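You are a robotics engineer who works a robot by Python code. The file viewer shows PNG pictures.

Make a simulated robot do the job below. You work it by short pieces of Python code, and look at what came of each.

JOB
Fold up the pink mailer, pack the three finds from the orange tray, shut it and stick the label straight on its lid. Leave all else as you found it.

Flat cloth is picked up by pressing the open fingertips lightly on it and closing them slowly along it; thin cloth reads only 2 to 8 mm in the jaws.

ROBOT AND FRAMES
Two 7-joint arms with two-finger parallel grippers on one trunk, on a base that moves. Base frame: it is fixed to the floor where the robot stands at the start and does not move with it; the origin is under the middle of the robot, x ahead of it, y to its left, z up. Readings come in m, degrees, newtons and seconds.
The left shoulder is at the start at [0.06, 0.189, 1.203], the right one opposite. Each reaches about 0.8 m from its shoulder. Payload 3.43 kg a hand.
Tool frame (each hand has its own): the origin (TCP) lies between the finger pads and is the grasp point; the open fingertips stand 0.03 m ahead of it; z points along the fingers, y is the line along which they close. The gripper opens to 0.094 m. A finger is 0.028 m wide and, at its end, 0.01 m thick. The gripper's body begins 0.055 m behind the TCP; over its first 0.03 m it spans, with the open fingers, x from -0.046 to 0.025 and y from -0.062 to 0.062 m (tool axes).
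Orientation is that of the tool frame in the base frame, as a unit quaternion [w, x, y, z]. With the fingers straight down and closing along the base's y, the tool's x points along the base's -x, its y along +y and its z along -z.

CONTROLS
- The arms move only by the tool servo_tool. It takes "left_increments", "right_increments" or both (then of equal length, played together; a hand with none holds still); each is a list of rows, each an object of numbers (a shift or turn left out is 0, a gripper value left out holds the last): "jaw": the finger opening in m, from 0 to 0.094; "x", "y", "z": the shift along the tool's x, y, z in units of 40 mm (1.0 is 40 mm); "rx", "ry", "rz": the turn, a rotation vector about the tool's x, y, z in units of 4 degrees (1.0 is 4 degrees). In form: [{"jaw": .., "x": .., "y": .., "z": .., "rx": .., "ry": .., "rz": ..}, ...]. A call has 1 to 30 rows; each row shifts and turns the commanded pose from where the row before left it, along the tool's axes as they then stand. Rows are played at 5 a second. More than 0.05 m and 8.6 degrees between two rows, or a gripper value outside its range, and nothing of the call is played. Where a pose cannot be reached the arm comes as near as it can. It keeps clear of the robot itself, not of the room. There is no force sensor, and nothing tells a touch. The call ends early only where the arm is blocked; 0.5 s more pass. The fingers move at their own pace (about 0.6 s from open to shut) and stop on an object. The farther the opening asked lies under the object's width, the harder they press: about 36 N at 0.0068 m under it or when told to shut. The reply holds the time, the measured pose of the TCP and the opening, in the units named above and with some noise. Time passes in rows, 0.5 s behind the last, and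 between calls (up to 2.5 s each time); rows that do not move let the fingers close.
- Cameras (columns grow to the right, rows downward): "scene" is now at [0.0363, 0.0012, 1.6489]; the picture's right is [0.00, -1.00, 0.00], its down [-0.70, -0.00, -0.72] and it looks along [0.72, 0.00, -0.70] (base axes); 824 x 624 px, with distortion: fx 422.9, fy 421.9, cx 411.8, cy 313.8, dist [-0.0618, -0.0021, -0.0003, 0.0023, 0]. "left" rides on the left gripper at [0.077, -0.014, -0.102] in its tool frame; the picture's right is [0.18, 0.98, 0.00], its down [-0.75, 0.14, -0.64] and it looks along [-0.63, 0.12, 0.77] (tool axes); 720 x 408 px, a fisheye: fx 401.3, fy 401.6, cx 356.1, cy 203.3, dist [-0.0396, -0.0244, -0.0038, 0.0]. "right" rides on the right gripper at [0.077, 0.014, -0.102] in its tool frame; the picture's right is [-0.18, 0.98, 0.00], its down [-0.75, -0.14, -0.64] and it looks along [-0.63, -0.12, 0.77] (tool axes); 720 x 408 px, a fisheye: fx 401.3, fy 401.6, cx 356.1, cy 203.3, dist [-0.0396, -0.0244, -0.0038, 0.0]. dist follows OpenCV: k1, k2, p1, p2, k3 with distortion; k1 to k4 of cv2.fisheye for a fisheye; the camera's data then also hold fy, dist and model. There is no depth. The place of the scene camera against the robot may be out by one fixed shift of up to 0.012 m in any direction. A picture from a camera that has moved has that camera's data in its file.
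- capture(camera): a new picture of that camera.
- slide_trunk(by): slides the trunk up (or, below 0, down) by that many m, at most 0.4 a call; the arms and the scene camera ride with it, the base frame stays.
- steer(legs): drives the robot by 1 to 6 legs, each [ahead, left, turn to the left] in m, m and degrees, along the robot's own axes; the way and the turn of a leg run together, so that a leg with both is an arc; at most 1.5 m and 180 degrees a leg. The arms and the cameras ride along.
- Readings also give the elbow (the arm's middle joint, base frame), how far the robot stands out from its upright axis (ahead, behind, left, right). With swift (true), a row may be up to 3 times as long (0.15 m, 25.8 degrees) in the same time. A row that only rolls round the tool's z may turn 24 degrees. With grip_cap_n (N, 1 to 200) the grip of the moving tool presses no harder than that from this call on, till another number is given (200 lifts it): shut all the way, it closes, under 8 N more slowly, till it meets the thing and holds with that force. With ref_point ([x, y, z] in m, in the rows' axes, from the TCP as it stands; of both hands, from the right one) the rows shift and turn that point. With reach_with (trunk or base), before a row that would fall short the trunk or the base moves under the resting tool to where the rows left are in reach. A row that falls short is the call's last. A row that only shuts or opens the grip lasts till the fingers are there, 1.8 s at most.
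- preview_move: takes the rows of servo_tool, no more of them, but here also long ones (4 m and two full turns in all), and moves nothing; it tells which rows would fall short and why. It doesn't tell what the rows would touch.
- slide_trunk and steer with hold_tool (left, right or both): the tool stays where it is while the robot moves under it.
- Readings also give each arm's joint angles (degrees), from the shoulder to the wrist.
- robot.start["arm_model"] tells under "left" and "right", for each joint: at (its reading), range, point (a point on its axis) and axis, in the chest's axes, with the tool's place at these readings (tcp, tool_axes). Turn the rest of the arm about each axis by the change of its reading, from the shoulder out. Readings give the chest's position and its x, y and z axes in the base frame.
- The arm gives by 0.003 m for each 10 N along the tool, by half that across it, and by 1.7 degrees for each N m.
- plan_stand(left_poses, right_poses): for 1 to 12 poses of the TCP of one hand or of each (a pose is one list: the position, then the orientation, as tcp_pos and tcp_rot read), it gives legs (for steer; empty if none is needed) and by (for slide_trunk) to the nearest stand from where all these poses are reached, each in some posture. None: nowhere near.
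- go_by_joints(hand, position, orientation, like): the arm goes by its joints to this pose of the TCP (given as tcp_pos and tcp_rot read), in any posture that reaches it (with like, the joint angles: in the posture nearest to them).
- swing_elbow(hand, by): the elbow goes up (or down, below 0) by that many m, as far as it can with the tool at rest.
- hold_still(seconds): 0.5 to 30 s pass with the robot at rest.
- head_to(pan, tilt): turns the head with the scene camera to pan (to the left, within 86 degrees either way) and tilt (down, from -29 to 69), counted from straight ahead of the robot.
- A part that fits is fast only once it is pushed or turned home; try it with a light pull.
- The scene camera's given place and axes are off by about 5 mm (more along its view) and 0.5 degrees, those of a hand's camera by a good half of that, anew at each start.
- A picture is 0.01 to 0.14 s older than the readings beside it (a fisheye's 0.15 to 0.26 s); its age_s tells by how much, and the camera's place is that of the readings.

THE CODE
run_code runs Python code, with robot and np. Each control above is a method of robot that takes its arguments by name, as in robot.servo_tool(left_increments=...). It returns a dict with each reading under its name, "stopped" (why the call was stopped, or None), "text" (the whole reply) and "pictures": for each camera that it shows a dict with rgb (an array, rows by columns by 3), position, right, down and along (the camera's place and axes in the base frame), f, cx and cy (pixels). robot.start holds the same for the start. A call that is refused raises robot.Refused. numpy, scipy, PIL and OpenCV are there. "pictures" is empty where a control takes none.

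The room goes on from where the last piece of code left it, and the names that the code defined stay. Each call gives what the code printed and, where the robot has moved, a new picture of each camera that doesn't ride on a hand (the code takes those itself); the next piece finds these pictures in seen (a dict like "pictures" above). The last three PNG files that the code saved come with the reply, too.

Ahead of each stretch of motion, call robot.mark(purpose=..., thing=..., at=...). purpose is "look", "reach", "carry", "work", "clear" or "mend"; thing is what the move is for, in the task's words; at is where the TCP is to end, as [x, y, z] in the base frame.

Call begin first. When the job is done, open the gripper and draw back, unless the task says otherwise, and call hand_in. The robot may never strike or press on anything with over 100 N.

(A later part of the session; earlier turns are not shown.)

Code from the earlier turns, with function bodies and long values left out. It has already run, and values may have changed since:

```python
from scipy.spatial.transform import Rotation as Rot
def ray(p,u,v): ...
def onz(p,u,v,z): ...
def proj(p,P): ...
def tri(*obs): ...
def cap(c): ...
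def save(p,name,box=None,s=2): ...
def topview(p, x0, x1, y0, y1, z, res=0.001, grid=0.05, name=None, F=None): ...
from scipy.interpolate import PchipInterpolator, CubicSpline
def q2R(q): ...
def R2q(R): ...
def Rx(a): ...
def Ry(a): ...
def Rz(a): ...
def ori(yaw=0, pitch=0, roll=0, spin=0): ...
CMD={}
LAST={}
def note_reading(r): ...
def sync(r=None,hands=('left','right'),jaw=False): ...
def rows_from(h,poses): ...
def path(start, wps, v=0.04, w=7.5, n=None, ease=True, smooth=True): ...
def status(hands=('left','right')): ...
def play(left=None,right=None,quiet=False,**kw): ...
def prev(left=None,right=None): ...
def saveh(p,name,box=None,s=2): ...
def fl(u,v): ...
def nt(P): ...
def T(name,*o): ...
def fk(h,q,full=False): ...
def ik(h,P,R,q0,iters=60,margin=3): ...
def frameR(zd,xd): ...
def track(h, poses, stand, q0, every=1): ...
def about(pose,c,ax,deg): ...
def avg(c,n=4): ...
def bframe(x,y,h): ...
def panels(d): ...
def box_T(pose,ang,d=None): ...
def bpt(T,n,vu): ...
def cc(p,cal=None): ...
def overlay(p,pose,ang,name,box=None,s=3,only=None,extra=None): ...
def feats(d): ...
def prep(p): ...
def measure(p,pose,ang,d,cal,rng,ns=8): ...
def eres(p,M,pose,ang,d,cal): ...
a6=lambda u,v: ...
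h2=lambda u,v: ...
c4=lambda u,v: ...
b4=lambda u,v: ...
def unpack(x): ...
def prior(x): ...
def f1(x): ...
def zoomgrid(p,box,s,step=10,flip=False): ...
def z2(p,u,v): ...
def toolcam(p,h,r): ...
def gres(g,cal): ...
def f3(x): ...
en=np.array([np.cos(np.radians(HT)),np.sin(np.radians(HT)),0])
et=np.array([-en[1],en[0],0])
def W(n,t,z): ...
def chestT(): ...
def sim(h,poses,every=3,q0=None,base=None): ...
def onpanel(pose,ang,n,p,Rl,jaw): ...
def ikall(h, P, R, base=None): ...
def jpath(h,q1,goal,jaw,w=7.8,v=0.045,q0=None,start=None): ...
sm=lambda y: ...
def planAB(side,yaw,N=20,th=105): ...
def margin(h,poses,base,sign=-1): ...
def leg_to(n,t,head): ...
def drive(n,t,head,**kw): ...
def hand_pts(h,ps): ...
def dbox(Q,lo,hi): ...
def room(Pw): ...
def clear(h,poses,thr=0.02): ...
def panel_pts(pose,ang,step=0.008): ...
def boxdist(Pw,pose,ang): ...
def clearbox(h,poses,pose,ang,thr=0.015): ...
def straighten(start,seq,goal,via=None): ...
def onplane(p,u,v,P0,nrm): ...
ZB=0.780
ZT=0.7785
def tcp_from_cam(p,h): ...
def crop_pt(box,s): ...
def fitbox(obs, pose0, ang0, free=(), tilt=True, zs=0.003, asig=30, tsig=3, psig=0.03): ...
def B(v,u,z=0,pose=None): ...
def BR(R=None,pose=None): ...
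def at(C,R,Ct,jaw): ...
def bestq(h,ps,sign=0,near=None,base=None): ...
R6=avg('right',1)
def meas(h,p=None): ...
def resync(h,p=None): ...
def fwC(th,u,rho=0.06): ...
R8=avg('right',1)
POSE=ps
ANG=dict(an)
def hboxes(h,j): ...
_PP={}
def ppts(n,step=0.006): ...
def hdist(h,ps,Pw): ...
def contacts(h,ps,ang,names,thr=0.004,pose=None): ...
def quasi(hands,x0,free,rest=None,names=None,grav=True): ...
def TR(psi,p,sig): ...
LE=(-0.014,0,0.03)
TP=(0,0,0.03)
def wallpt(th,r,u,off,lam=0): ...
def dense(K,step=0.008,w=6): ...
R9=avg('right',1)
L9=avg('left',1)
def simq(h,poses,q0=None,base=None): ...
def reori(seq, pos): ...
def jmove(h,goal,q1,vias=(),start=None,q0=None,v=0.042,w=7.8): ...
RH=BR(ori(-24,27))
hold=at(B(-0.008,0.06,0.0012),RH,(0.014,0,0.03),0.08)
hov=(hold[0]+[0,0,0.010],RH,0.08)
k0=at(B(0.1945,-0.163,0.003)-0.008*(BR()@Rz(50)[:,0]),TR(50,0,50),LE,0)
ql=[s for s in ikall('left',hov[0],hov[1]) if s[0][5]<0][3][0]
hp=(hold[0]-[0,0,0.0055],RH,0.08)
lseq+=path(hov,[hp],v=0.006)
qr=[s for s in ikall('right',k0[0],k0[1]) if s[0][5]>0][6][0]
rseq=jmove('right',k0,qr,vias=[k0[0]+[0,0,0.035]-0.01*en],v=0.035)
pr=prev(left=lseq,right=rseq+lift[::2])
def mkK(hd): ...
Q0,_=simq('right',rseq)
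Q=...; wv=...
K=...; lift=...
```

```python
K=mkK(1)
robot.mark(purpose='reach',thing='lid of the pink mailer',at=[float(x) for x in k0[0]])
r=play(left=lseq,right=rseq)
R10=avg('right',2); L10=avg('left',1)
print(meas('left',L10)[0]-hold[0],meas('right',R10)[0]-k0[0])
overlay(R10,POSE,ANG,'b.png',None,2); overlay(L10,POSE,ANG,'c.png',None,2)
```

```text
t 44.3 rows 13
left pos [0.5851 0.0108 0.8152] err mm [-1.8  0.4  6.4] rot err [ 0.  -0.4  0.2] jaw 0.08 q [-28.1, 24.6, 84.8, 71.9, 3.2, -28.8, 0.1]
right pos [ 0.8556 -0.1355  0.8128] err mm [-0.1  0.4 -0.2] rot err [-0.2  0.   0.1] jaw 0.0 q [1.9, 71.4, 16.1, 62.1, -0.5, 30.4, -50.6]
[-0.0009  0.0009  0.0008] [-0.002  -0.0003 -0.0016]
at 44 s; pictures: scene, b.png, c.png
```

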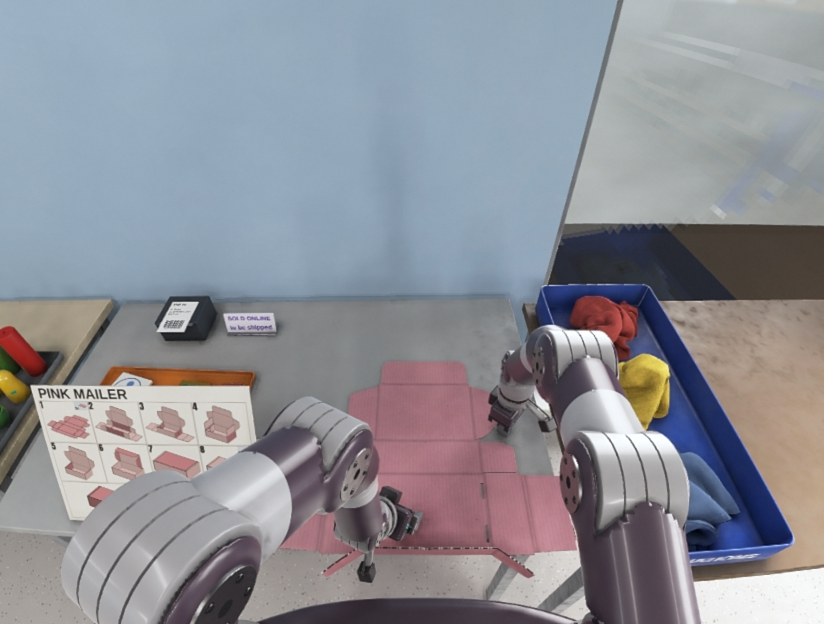

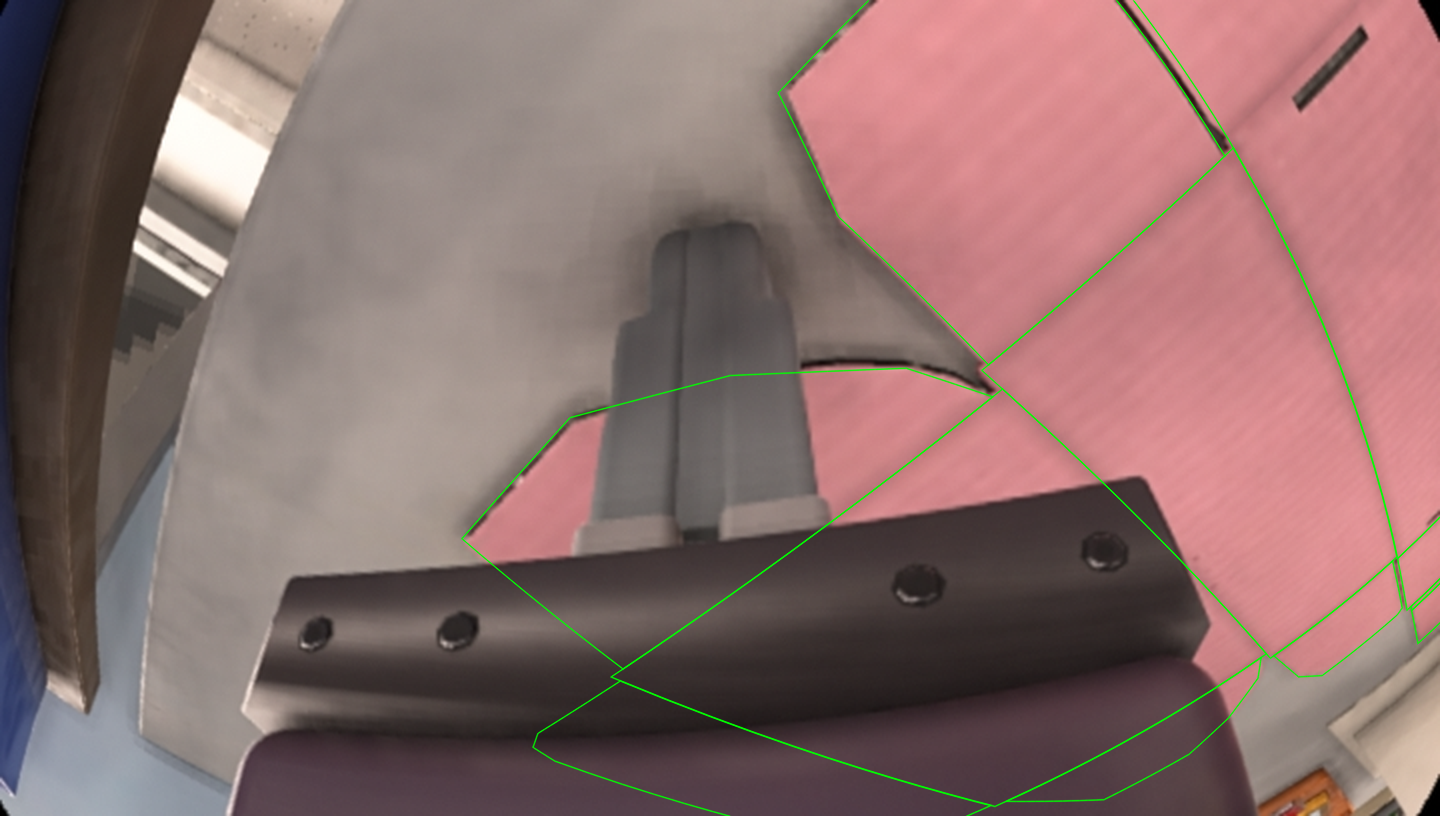

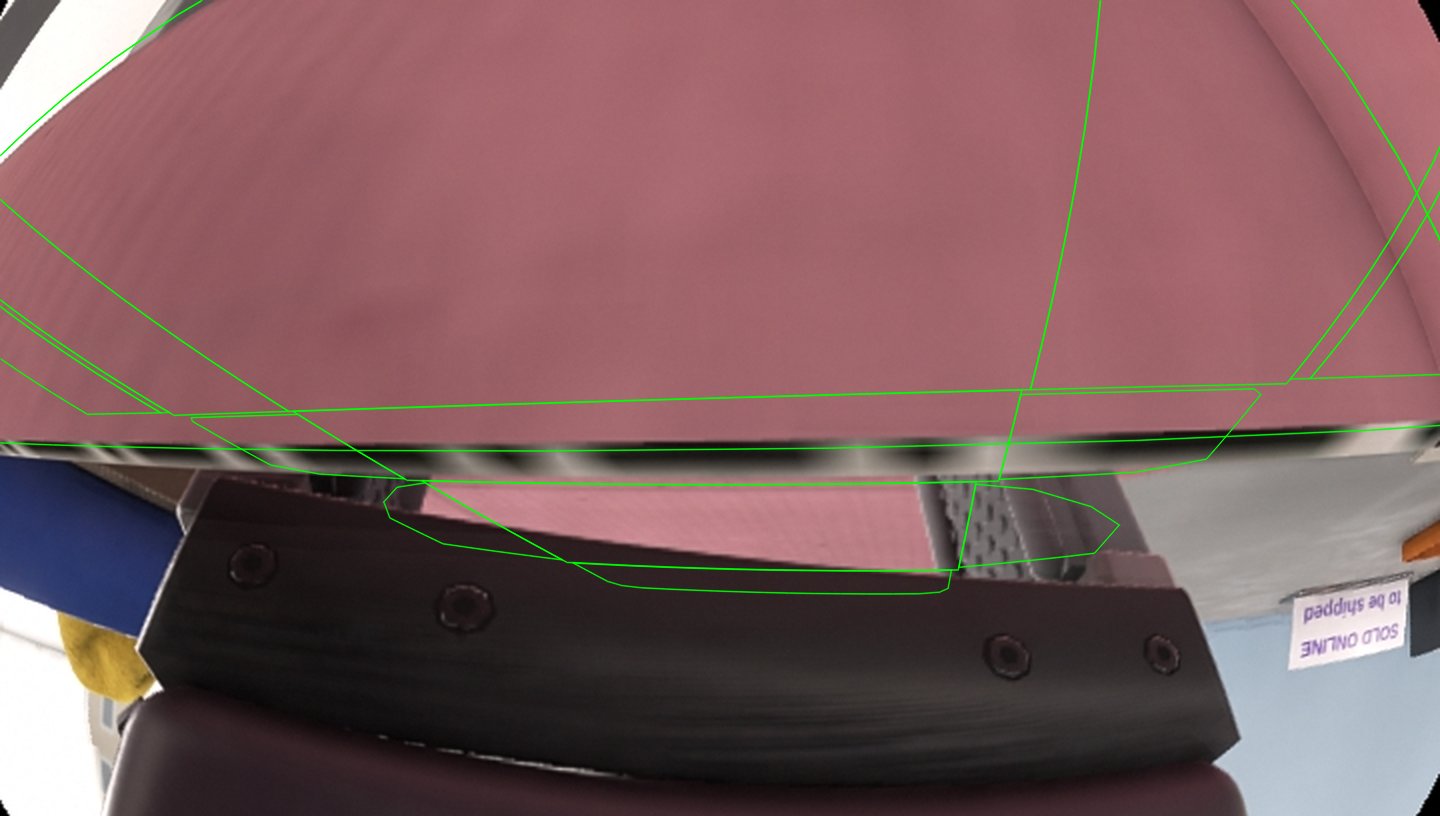

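```python
nin=BR()@Rz(50)[:,0]
kA=(K[0][0]-0.004*nin-[0,0,0.0005],K[0][1],0); kB=(K[0][0]+0.0035*nin-[0,0,0.0003],K[0][1],0)
k1=at(B(0.1945,-0.163,0.009)+0.0048*nin,TR(1,2,50),LE,0); k2=at(B(0.1945,-0.163,0.018)+0.008*nin,TR(1,9,50),LE,0); k3=at(B(0.1945,-0.163,0.024)+0.018*nin,TR(1,42,50),LE,0)
seq=[kA,kA]+path(kA,[kB],v=0.004,ease=False)+[kB]+path(kB,[k1],v=0.0035,ease=False)+path(k1,[k2],v=0.005,ease=False)+path(k2,[k3],w=7,ease=False)
pr=prev(right=seq+dense([k3]+K[3:],0.03,8)[::2])
if 'every row is in reach' in pr['text']:
    robot.mark(purpose='work',thing='lid and back wall of the pink mailer',at=[float(x) for x in k3[0]])
    r=play(right=seq); status(['left'])
    R11=avg('right',1); S11=avg('scene',2)
    overlay(R11,POSE,ANG,'b.png',None,2); overlay(S11,POSE,ANG,'a.png',(300,330,620,600),4)
```

```text
every row is in reach
t 48.1 rows 16
right pos [ 0.849  -0.1176  0.8229] err mm [2.  0.6 2.8] rot err [-0.1 -0.1  0. ] jaw 0.0 q [-0.6, 56.1, 40.9, 78.4, 0.8, -37.4, -49.3]
left pos [0.5854 0.0109 0.8152] err mm [-1.5  0.5  6.4] rot err [ 0.  -0.7  0.6] jaw 0.0801 q [-28.3, 23.8, 84.8, 72.6, 3.7, -28.7, 0.1]
at 48 s; pictures: scene, b.png, a.png
```

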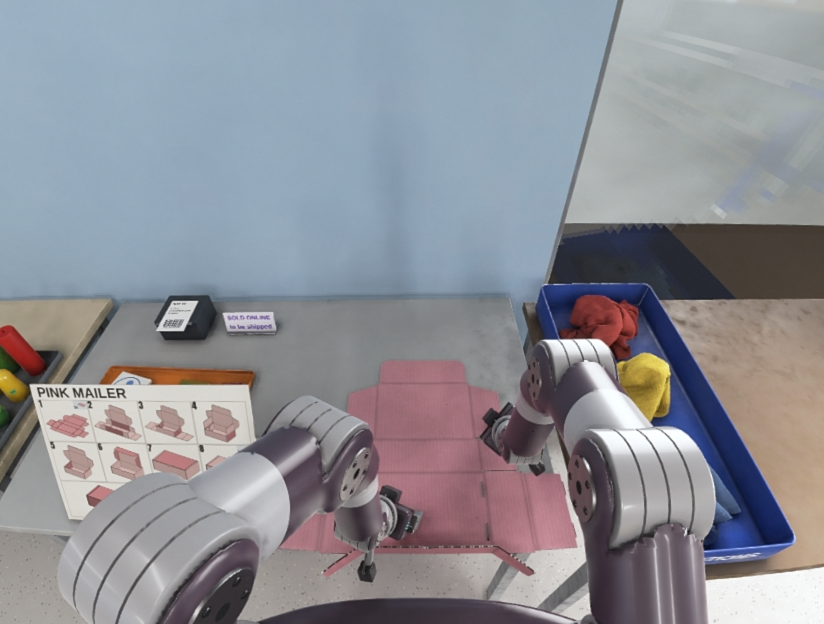

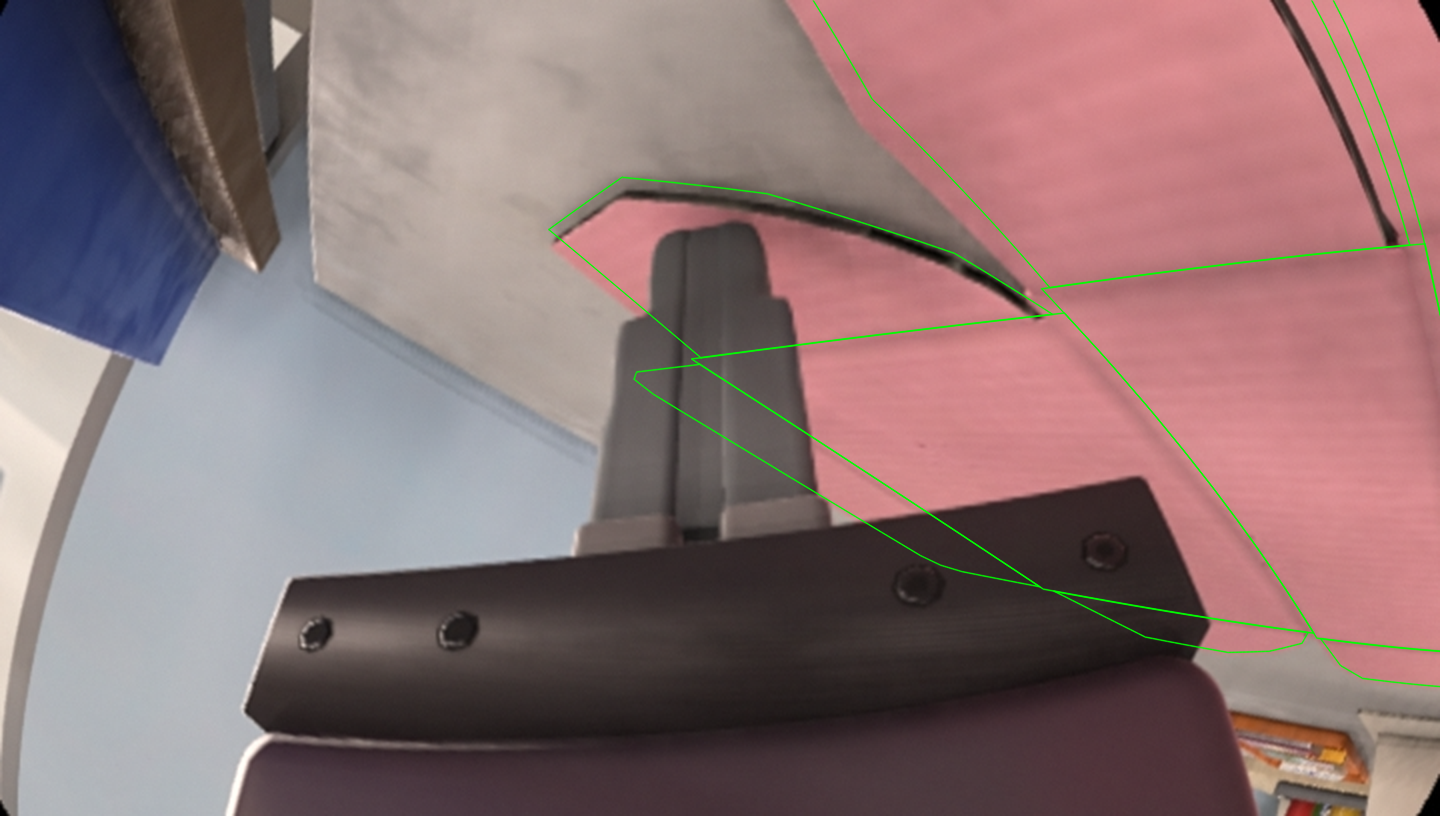

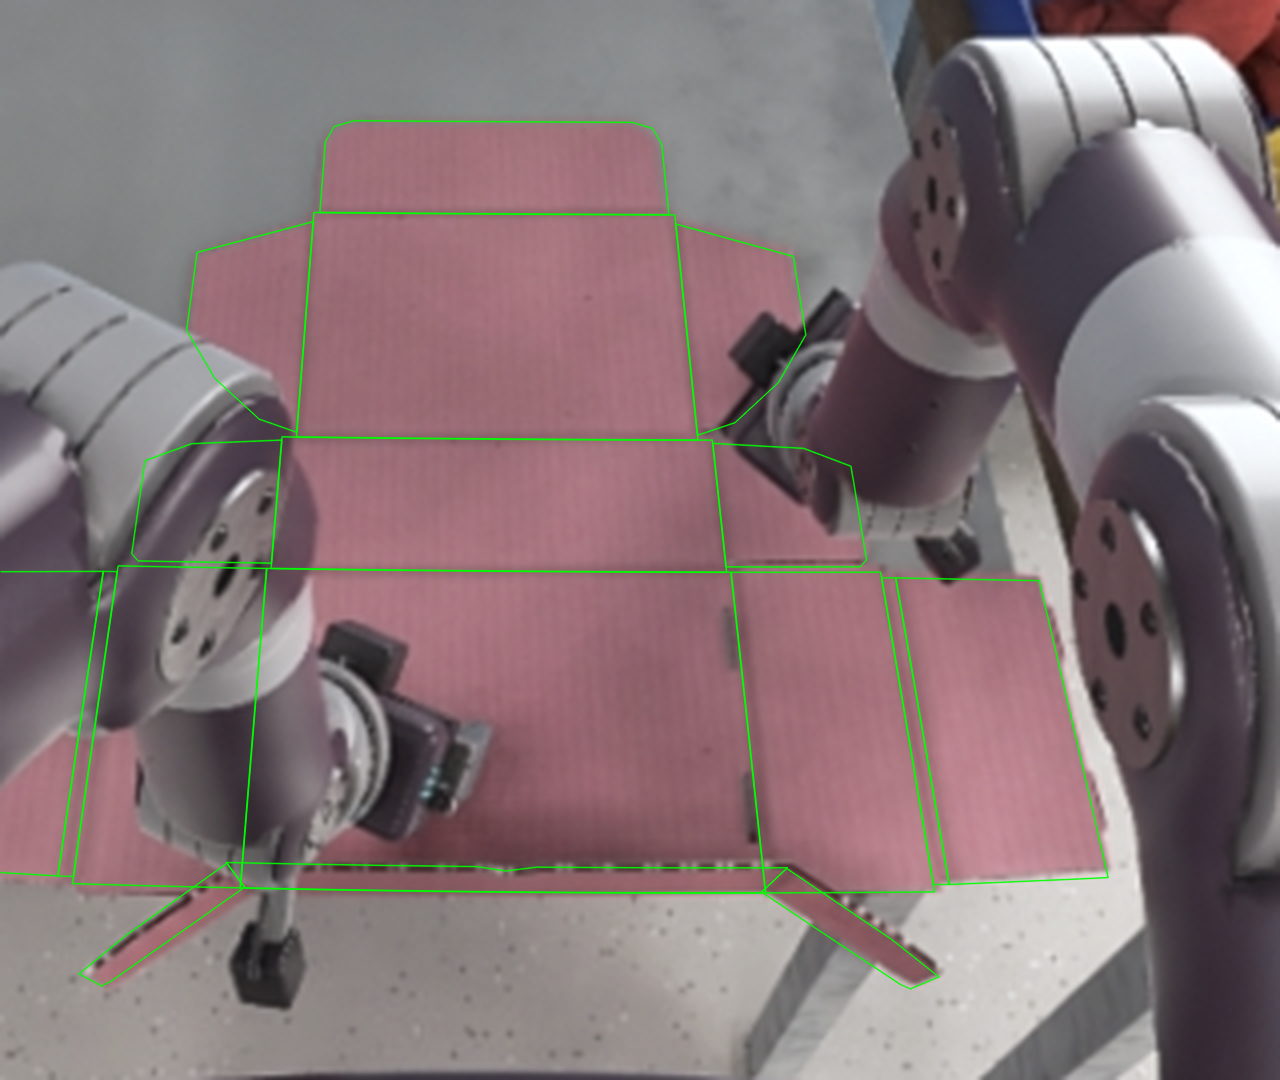

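```python
c3=crop_pt((300,330),4)
obs=[(R11,'beR',0,h2(1392,243)),(R11,'dustR',0,h2(1040,320)),(R11,'dustR',3,h2(625,197)),(R11,'dustR',4,h2(555,242)),(R11,'beR',4,h2(860,118)),(S11,'lid',1,c3(313,213)),(S11,'inR',1,c3(1108,875)),(S11,'outL',1,c3(78,892))]
ps,an=fitbox(obs,POSE,ANG,[],zs=0.0002,tilt=False,psig=0.003); POSE=ps
topview(cc(R11),0.13,0.30,-0.22,-0.08,ZB+0.001,res=0.00016,grid=0.01,name='a.png',F=bframe(POSE[0],POSE[1],POSE[3]));
```

```text
[[-1.1, 2.0], [1.6, 0.4], [-0.0, -3.0], [0.6, -0.4], [-0.3, -1.5], [-2.0, 0.2], [0.6, -3.7], [0.1, -0.3]]
nt [ 0.5479 -0.2949  0.7801] skew 0.1 tilt [-0. -0.] {}
at 48 s; pictures: a.png
```

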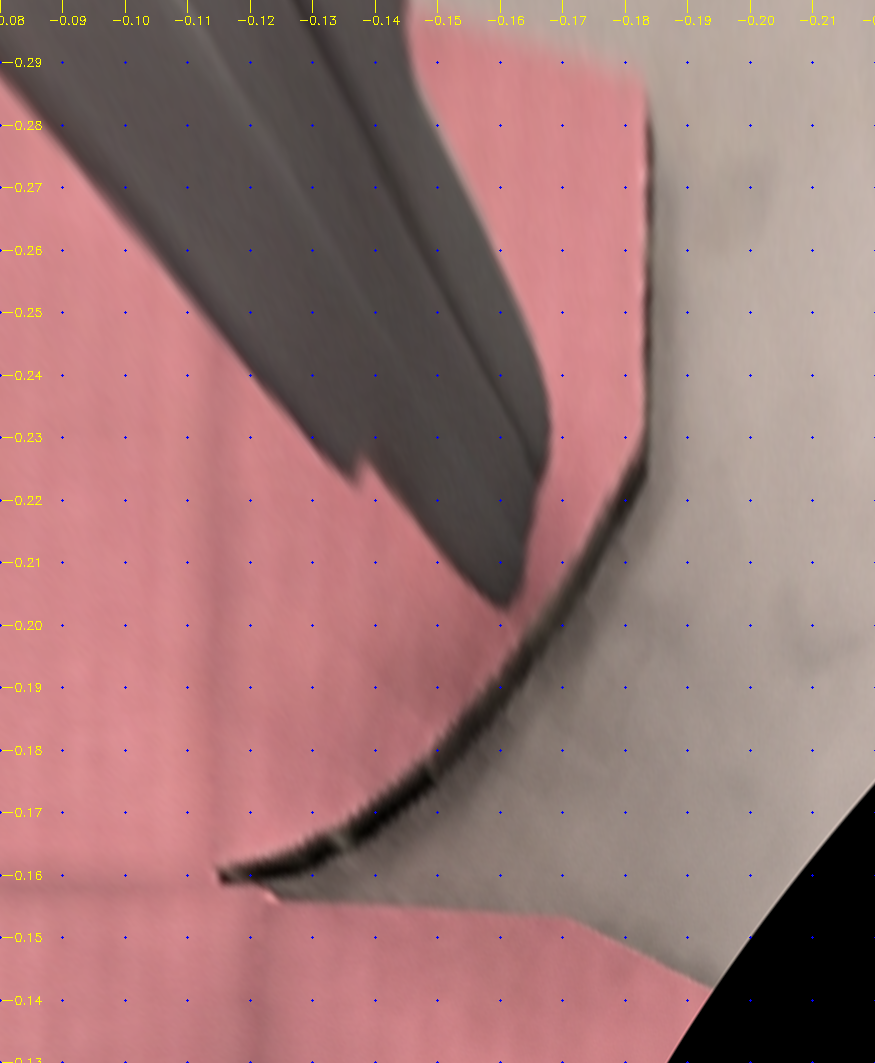

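```python
resync('right',R11)
EA=np.array([0.183,-0.151]); nin=BR()@Rz(47)[:,0]; LA=(-0.014,0.02,0.03); jw=0.03
def pA(z,d,R=None): return at(B(EA[0],EA[1],z)+d*nin,TR(0,0,47) if R is None else R,LA,jw)
ka=pA(0.006,-0.007)
seq=path(CMD['right'],[at(B(0.188,-0.172,0.026),TR(0,20,48),LE,0.015),ka],v=0.02,w=7.5)
seq+=[pA(0.0005,-0.007),pA(-0.003,-0.005),pA(-0.003,-0.001),pA(-0.003,0.003),pA(-0.002,0.004),pA(0.001,0.0047),pA(0.004,0.0055),pA(0.0075,0.0063)]
Q,wv=simq('right',seq); print(np.round(Q[-1]),wv)
pr=prev(right=seq)
if 'every row is in reach' in pr['text']:
    robot.mark(purpose='mend',thing='dust flap of the pink mailer',at=[float(x) for x in seq[-1][0]])
    r=play(right=seq); status(['left'])
    R12=avg('right',1); S12=avg('scene',2); print(meas('right',R12)[0]-CMD['right'][0])
    overlay(R12,POSE,ANG,'b.png',None,2); overlay(S12,POSE,ANG,'a.png',(400,350,580,500),7)
```

```text
[  0.  87. -15.  75.  -0.  33. -48.] 0.050449517599093885
every row is in reach
t 51.9 rows 15
right pos [ 0.8672 -0.1207  0.8159] err mm [ 0.8 -2.8 -1.6] rot err [-0.1  0.1 -0.1] jaw 0.0303 q [0.7, 81.2, -3.8, 70.5, -0.1, 32.1, -47.9]
left pos [0.5878 0.0115 0.8168] err mm [0.9 1.1 8. ] rot err [-0.1 -0.5  1. ] jaw 0.0801 q [-28.4, 23.8, 84.8, 72.5, 4.3, -28.8, 0.2]
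[-0.002  -0.0029 -0.0022]
at 52 s; pictures: scene, b.png, a.png
```

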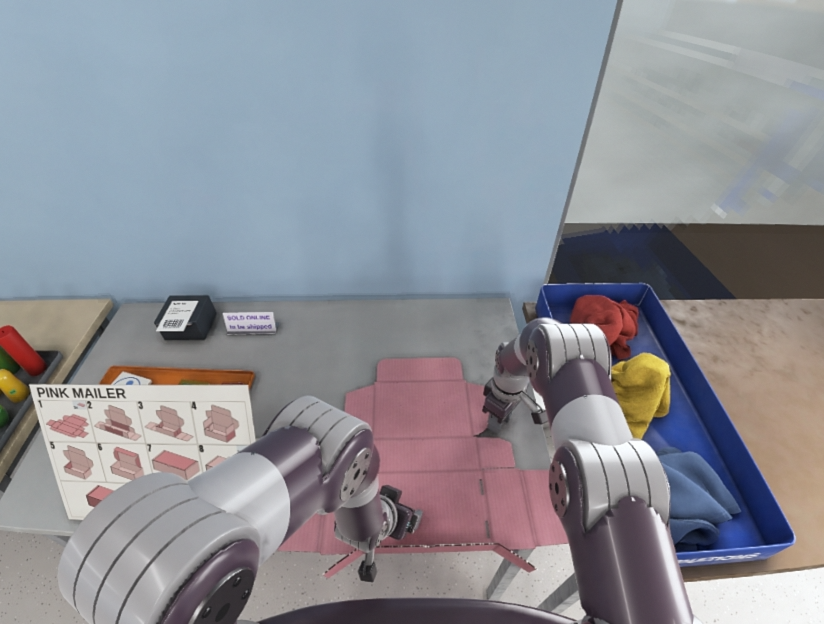

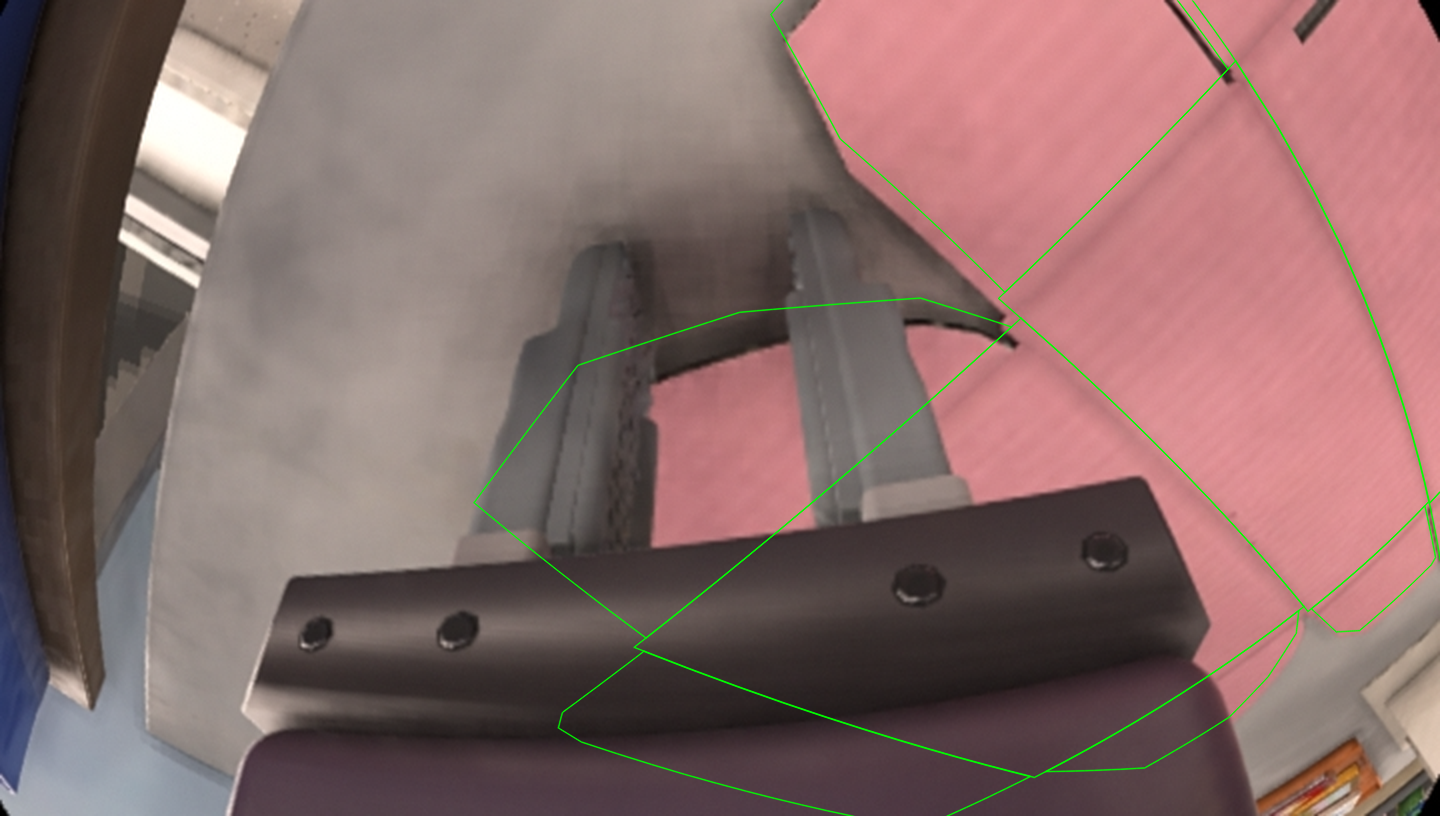

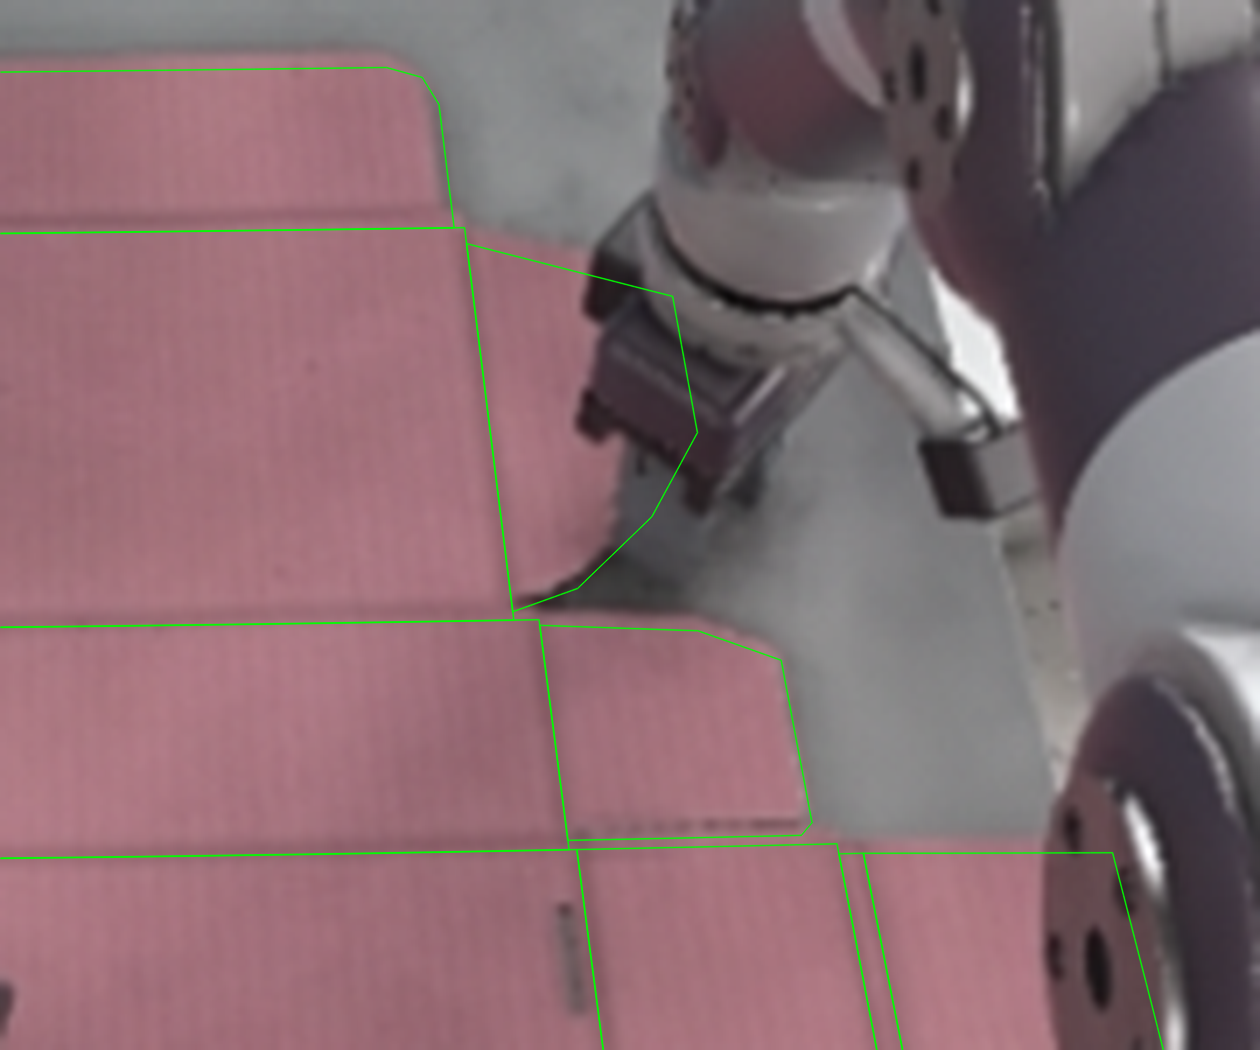

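```python
_panels0=panels
def panels(d):
    P=_panels0(d); vb=d['D2']+d['Hb']; vl=vb+d['LD']; L=d['LW2']
    for s,n in ((1,'L'),(-1,'R')):
        par,hp,ax,poly=P['dust'+n]
        P['dust'+n]=(par,hp,ax,[(vb+0.003,s*L),(0.171,s*0.139),(0.196,s*0.162),(0.228,s*0.183),(0.285,s*0.183),(vl-0.005,s*L)])
    return P
_PP.clear()
c4_=crop_pt((400,350),7)
obs=[(R12,'beR',0,h2(1230,82)),(R12,'dustR',0,h2(1017,346)),(R12,'beR',4,h2(848,172)),(R12,'beR',3,h2(790,37)),(R12,'dustR',('l',1,2),h2(785,345)),(R12,'dustR',('l',2,3),h2(660,383)),(R12,'dustR',('l',0,1),h2(925,324)),
 (S12,'lid',2,c4_(462,213)),(S12,'floor',2,c4_(572,833)),(S12,'lid',('l',1,2),c4_(20,217)),(S12,'floor',('l',1,2),c4_(20,850)),(S12,'dustR',('l',4,5),c4_(580,245))]
ps,an=fitbox(obs,POSE,dict(ANG,dustR=10),['dustR','back','lid'],zs=0.0002,tilt=False,psig=0.004,asig=10)
m=meas('right',R12); P_,T_=box_T(ps,an); E=bpt(T_,'dustR',P_['dustR'][3][:5]); print(np.round((E-m[0])@m[1]*1000,1))
overlay(R12,ps,an,'b.png',None,2)
```

```text
[[-0.0, 1.4], [0.8, 0.1], [0.6, -5.2], [-5.0, 0.1], [0.2, 0.0], [-0.2, 0.0], [0.6, 0.0], [-1.3, -0.5], [-1.1, 1.5], [0.1, 0.0], [-0.6, 0.0], [0.5, 0.0]]
nt [ 0.5492 -0.2919  0.78  ] skew 0.4 tilt [ 0. -0.] {'dustR': (3.2, 0.9), 'back': (1.8, 0.5), 'lid': (0.5, 1.0)}
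[[-27.6  62.7  32.7]
 [-15.8  37.3  30.9]
 [-16.1   3.4  28.6]
 [-22.6 -34.3  26.1]
 [-61.6 -75.8  23.8]]
at 52 s; pictures: b.png
```

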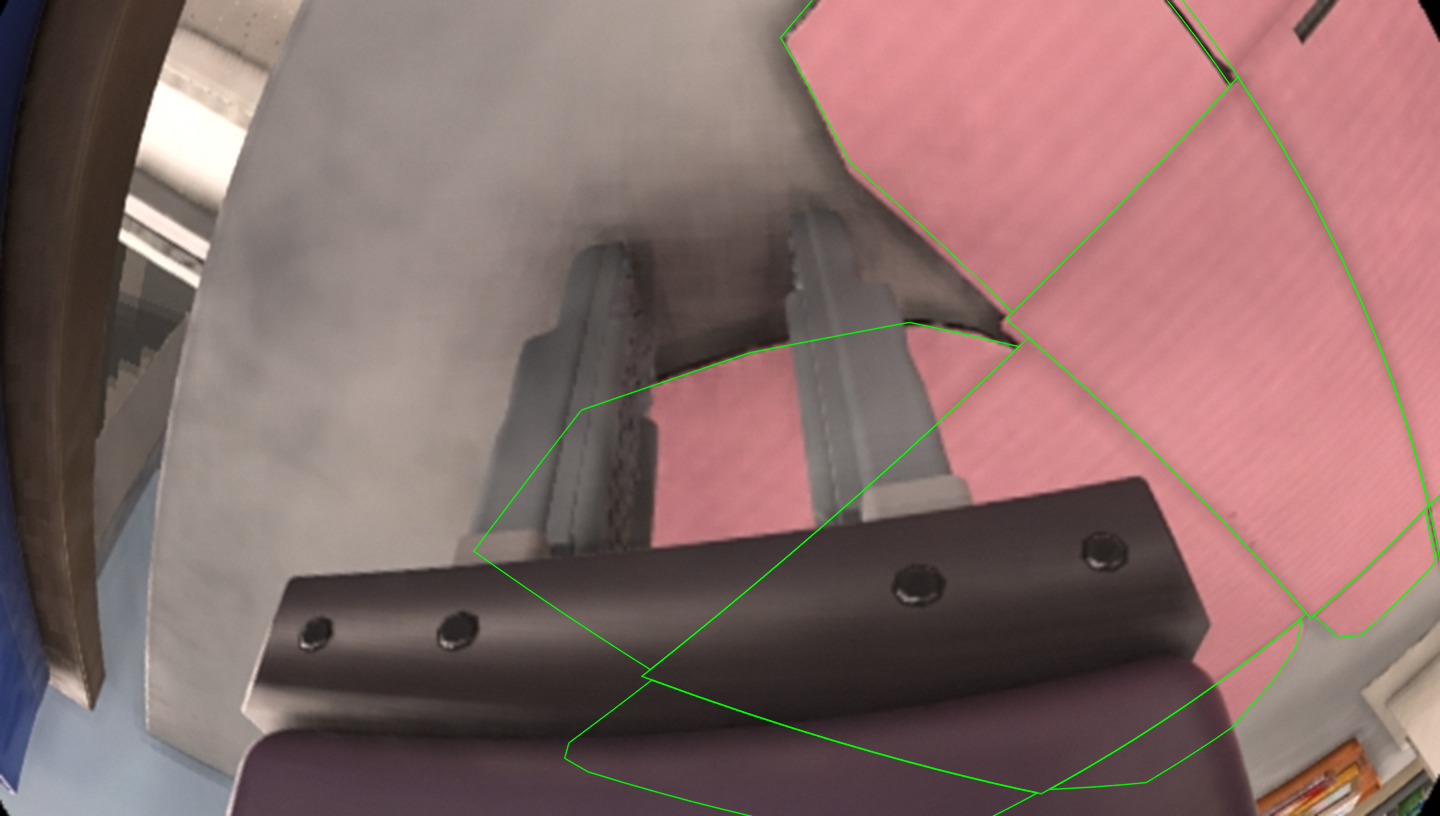

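```python
POSE=ps.copy(); c0_=tuple(CMD['right']); A0=c0_[0]+c0_[1]@np.array(LA); nin=-c0_[1][:,0]
def pB(dz,d,rx,rz): return at(A0+[0,0,dz]+d*nin,c0_[1]@Rx(rx)@Rz(rz),LA,jw)
seq=[pB(0.002,0.0004,-4,-2),pB(0.0035,0.0008,-8,-5),pB(0.0045,0.0008,-9,-9),pB(0.007,0.0005,-9,-12),pB(0.011,0.0008,-9,-13),pB(0.016,0.0018,-9,-13)]
for k in seq: print(np.round((k[0]+k[1]@np.array([0.014,-0.025,0.03]))[2]-ZT,4),end=' ')
pr=prev(right=seq)
if 'every row is in reach' in pr['text']:
    robot.mark(purpose='work',thing='dust flap and lid of the pink mailer',at=[float(x) for x in seq[-1][0]])
    r=play(right=seq); status(['left'])
    R13=avg('right',1); S13=avg('scene',2); print(meas('right',R13)[0]-CMD['right'][0])
    overlay(R13,POSE,dict(ANG,back=6,dustR=10),'b.png',None,2); overlay(S13,POSE,dict(ANG,back=6,dustR=10),'a.png',(400,350,580,500),7)
```

```text
0.0078 0.0059 0.0059 0.0082 0.0122 0.0172 every row is in reach
t 53.4 rows 6
right pos [ 0.8763 -0.1136  0.8293] err mm [ 1.1  0.2 -0.3] rot err [ 0.5  0.1 -0.4] jaw 0.0306 q [3.0, 87.1, -7.7, 58.6, 8.1, 49.1, -68.6]
left pos [0.5878 0.0116 0.8168] err mm [0.9 1.2 8. ] rot err [-0.1 -0.5  1. ] jaw 0.0801 q [-28.5, 23.8, 84.8, 72.5, 4.4, -28.8, 0.2]
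[-0.0009 -0.0001  0.0002]
at 53 s; pictures: scene, b.png, a.png
```

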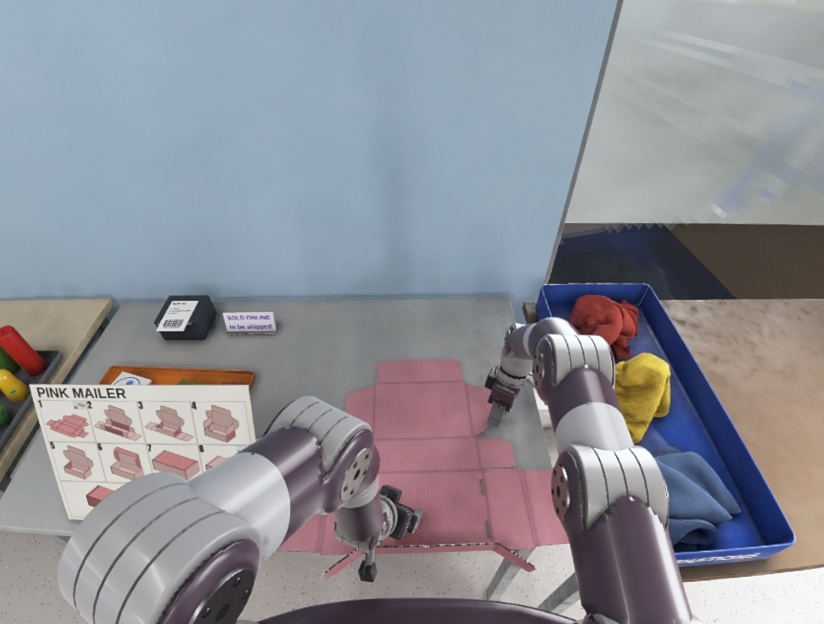

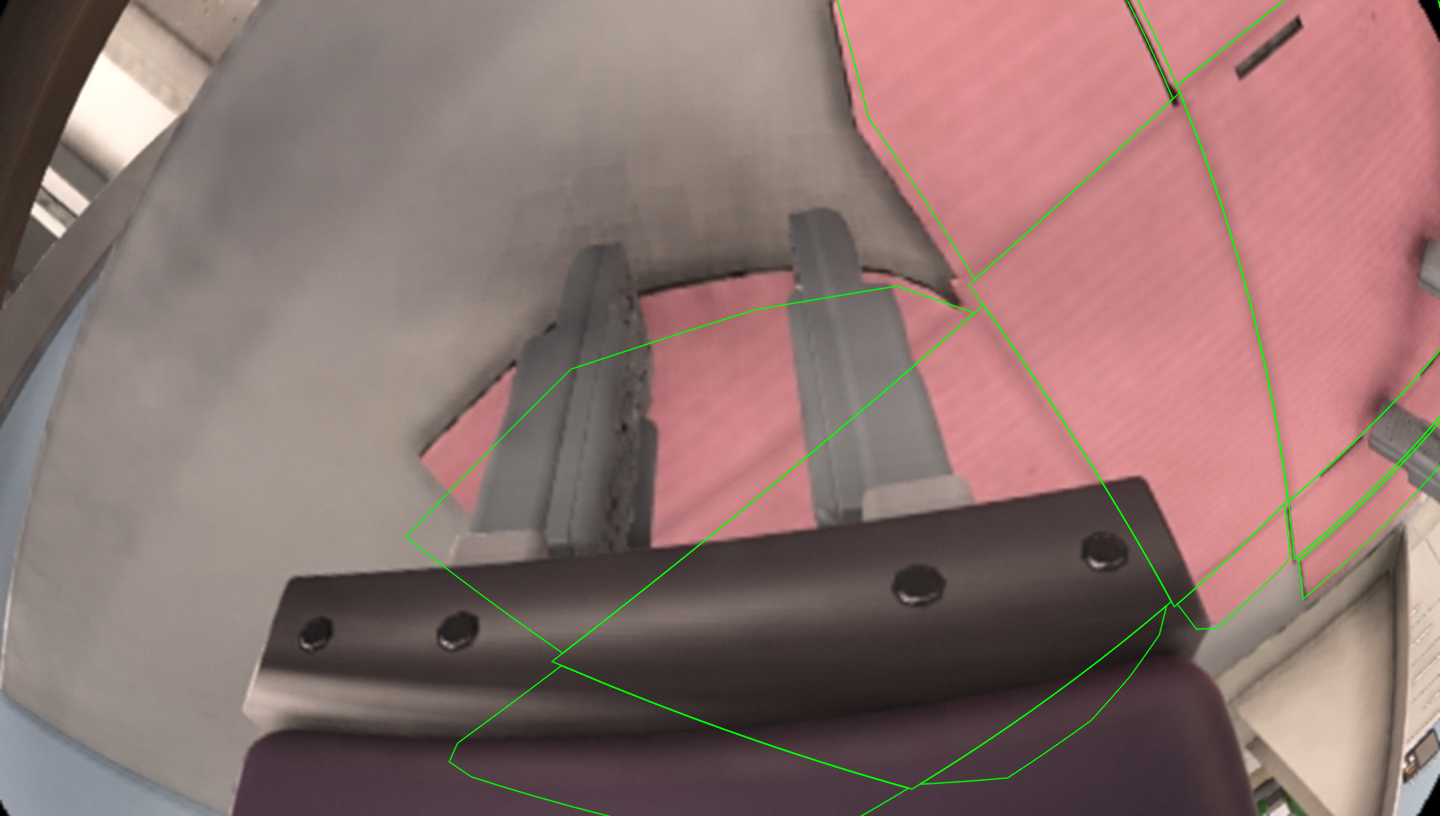

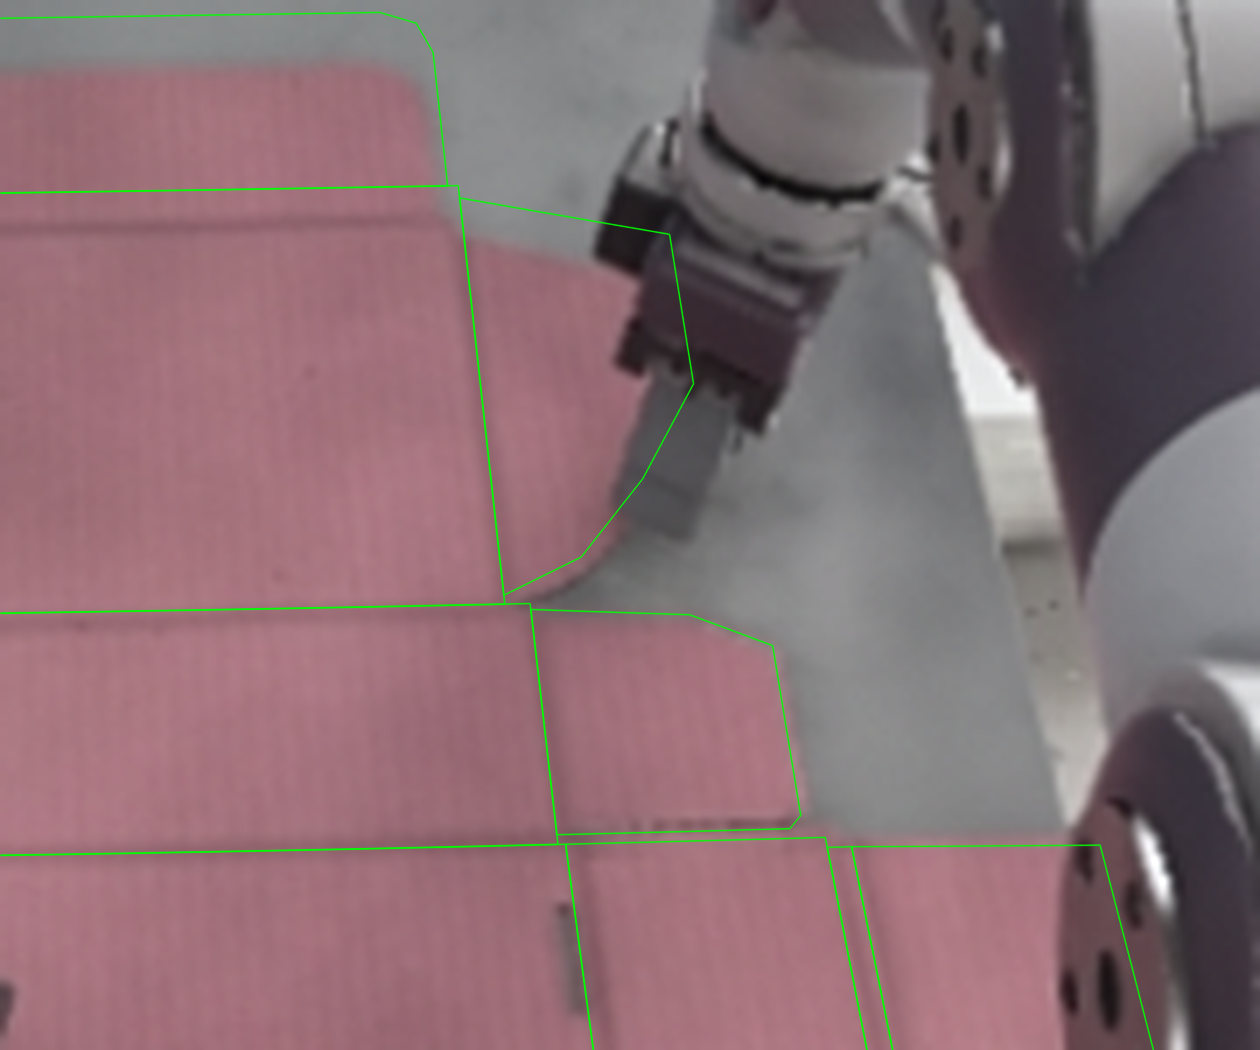

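```python
for p_,uvs in ((R8,[(1297,5),(1370,95),(1435,205),(1330,780)]),(R6,[(1280,5),(1360,110),(1435,270)])):
    for uv in uvs:
        o,d=ray(cc(p_),*h2(*uv)); ax0=W(0.0287,-0.1738,0); s_=-((o-ax0)[:2]@d[:2])/(d[:2]@d[:2]); q_=o+s_*d; print(uv,nt(q_)-[0.0287,-0.1738,0])
obs=[(R13,'beR',0,h2(1175,103)),(R13,'dustR',0,h2(957,305)),(R13,'beR',4,h2(858,128)),(R13,'dustR',4,h2(420,457)),(R13,'dustR',('l',1,2),h2(770,274)),(R13,'dustR',('l',2,3),h2(650,297)),
 (S13,'lid',2,c4_(455,215)),(S13,'floor',2,c4_(572,835)),(S13,'lid',('l',1,2),c4_(20,228)),(S13,'floor',('l',1,2),c4_(20,850))]
ps,an=fitbox(obs,POSE,ANG,[],zs=0.0002,tilt=False,psig=0.004); POSE=ps
ml=meas('left'); Cl=ml[0]+ml[1]@np.array([0.014,0,0.03]); print('left tips',nt(Cl),[nt(ml[0]+ml[1]@np.array([0.014,y,0.03])) for y in (-0.045,0.045)])
```

```text
(1297, 5) [0.0191 0.0238 0.5469]
(1370, 95) [0.0149 0.0191 0.644 ]
(1435, 205) [0.0142 0.0183 0.7355]
(1330, 780) [0.1707 0.1038 1.0244]
(1280, 5) [0.0091 0.0109 0.541 ]
(1360, 110) [0.0068 0.0083 0.6445]
(1435, 270) [0.0121 0.0142 0.7582]
[[-2.3, 2.0], [1.5, 0.6], [-2.1, -2.3], [0.7, -0.7], [0.6, 0.0], [-0.9, 0.0], [-2.7, 0.7], [-1.9, 0.4], [-0.5, 0.0], [-0.9, 0.0]]
nt [ 0.549  -0.2914  0.7803] skew 1.3 tilt [-0. -0.] {}
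left tips [ 0.5419 -0.2325  0.7822] [array([ 0.5235, -0.2736,  0.7821]), array([ 0.5602, -0.1914,  0.7823])]
at 53 s; pictures: none, as the robot has not moved
```

```python
resync('right',R13)
NT=(0.014,-0.045,0.03); L0_=tuple(CMD['left']); Cn=L0_[0]+L0_[1]@np.array(NT); print('near tip cmd',nt(Cn))
DR=0.058
POSE_D=POSE.copy(); POSE_D[:3]-=DR*en
def rot(ax,deg): return Rot.from_rotvec(np.array(ax,float)*np.radians(deg)).as_matrix()
yl=L0_[1][:,1]
l1=at(Cn+[0,0,0.0035],L0_[1],NT,0.08)
l2=at(Cn-DR*en+[0,0,0.0035],rot(yl,7)@L0_[1],NT,0.08); print('pitch check',np.degrees(np.arccos(-l2[1][2,2])))
zc=Cn[2]+0.008   # where the tip really stands
l3=at(np.r_[(Cn-DR*en)[:2],zc-0.0075],rot(et,-19)@l2[1],NT,0.08); print('pitch check',np.degrees(np.arccos(-l3[1][2,2])),[nt(l3[0]+l3[1]@np.array([x,y,0.03])) for x,y in((0.014,-0.045),(0.014,0.045),(-0.014,0.045))])
ldrag=[l1]+path(l1,[l2],v=0.011); ltilt=path(l2,[l3],w=5)
nin=BR()@Rz(66)[:,0]; E0=B(0.205,-0.168,0,POSE_D)
sc0=at(E0-0.018*nin+[0,0,0.022],TR(66,40,66),LE,0.0)
mid=at(B(0.19,-0.19,0.04,POSE_D)+0.02*en,TR(-2,32,55),LE,0.0)
best=None
for hd in (-8,-6,-4,-2,0,2,4):
    a_=at(B(0.195,-0.175,0.034),TR(hd,2,58),LE,0.02); mid=at(B(0.19,-0.19,0.04,POSE_D)+0.02*en,TR(hd,30,58),LE,0.0)
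    rs=path(CMD['right'],[a_,mid,sc0],v=0.02); Q,wv=simq('right',rs); print(hd,len(rs),round(wv,1),np.round(Q[-1]))
Q,wv=simq('left',ldrag+ltilt); print(np.round(Q[-1]),wv); clear('right',[sc0],0.05)
```

```text
near tip cmd [ 0.5209 -0.2738  0.7757]
pitch check 19.999999999999975
pitch check 38.02969086387427 [array([ 0.4629, -0.2738,  0.7762]), array([ 0.499 , -0.1923,  0.7886]), array([ 0.5184, -0.2035,  0.8055])]
-8 12 0.1 [  22.   71.   19.   73. -108.  -43.   24.]
-6 12 0.1 [  22.   81.   -2.   87. -106.  -42.   21.]
-4 12 0.0 [  22.   83.   -5.   89. -106.  -42.   21.]
-2 12 0.0 [  22.   82.   -4.   88. -106.  -42.   21.]
0 12 1.7 [  22.   60.   48.   49.   65.   45. -146.]
2 12 1.0 [  22.   60.   48.   49.   65.   45. -146.]
4 11 0.1 [  22.   59.   48.   49.   65.   45. -146.]
[-50.  26.  92.  77.  28. -50.  -2.] 0.056377262570198775
clear right {('table', 'finger'): (0.008, 0), ('nb', 'body'): (0.0283, 0), ('bin', 'body'): (-0.0045, 0)}
at 53 s; pictures: none, as the robot has not moved
```

```python
def lowz(R,j=0.0): return min((R@np.array([x,y,0.0]))[2] for x in (-0.014,0.014) for y in (-0.009-j/2,0.009+j/2))
nin=BR()@Rz(57)[:,0]; E0=B(0.212,-0.173,0,POSE_D); Rs=TR(55,38,25)
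sc0=at(np.r_[(E0-0.030*nin)[:2],ZT+0.004-lowz(Rs)],Rs,TP,0.0)
a_=at(B(0.195,-0.175,0.036),TR(-4,2,52),LE,0.02); mid=at(B(0.195,-0.19,0.045,POSE_D)+0.015*en,TR(-4,30,35),LE,0.0)
rs=path(CMD['right'],[a_,mid,sc0],v=0.02); Q,wv=simq('right',rs); print(len(rs),wv,np.round(Q[-1])); clear('right',rs,0.04)
PT=np.r_[POSE_D[:3]+[0,0,0.0],POSE_D[3],-15,0]
for a2 in ({'back':-7,'lid':-4},{'back':0}): print(contacts('right',sc0,dict(ANG,**a2),['beR','dustR','outR','inR','back'],0.02,pose=PT))
ls=ldrag+[ldrag[-1]]*max(0,len(rs)-1-len(ldrag))+ltilt
test=path(sc0,[at(wallpt(50,0.115,-0.125,0.016,8),TR(92,58,92),TP,0)],v=0.05,w=8.4)
pr=prev(left=ls,right=rs+test)
if 'every row is in reach' in pr['text']:
    robot.mark(purpose='mend',thing='lid of the pink mailer',at=[float(x) for x in l3[0]])
    r=play(left=ls,right=rs)
    R14=avg('right',1); S14=avg('scene',2); print(meas('right',R14)[0]-CMD['right'][0],meas('left')[0]-CMD['left'][0])
    overlay(R14,PT,dict(ANG,back=-7,lid=-4),'b.png',None,2); overlay(S14,PT,dict(ANG,back=-7,lid=-4),'a.png',(300,354,620,624),4)
```

```text
13 0.039940898113698685 [ 22.  65.  27.  76. -94. -37.  50.]
clear right {('table', 'finger'): (0.0065, 12), ('bin', 'body'): (0.0258, 12)}
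{'dustR:tip': 19.3}
{}
left hand would fall short: row 16 (row 16: the arm would meet the robot's body; short by 0.003 m and 5.0 degrees; the last pose is in reach with the trunk moved by -0.3 m; with reach_with the robot looks for a place from which the rows are in reach)
at 53 s; pictures: scene
```

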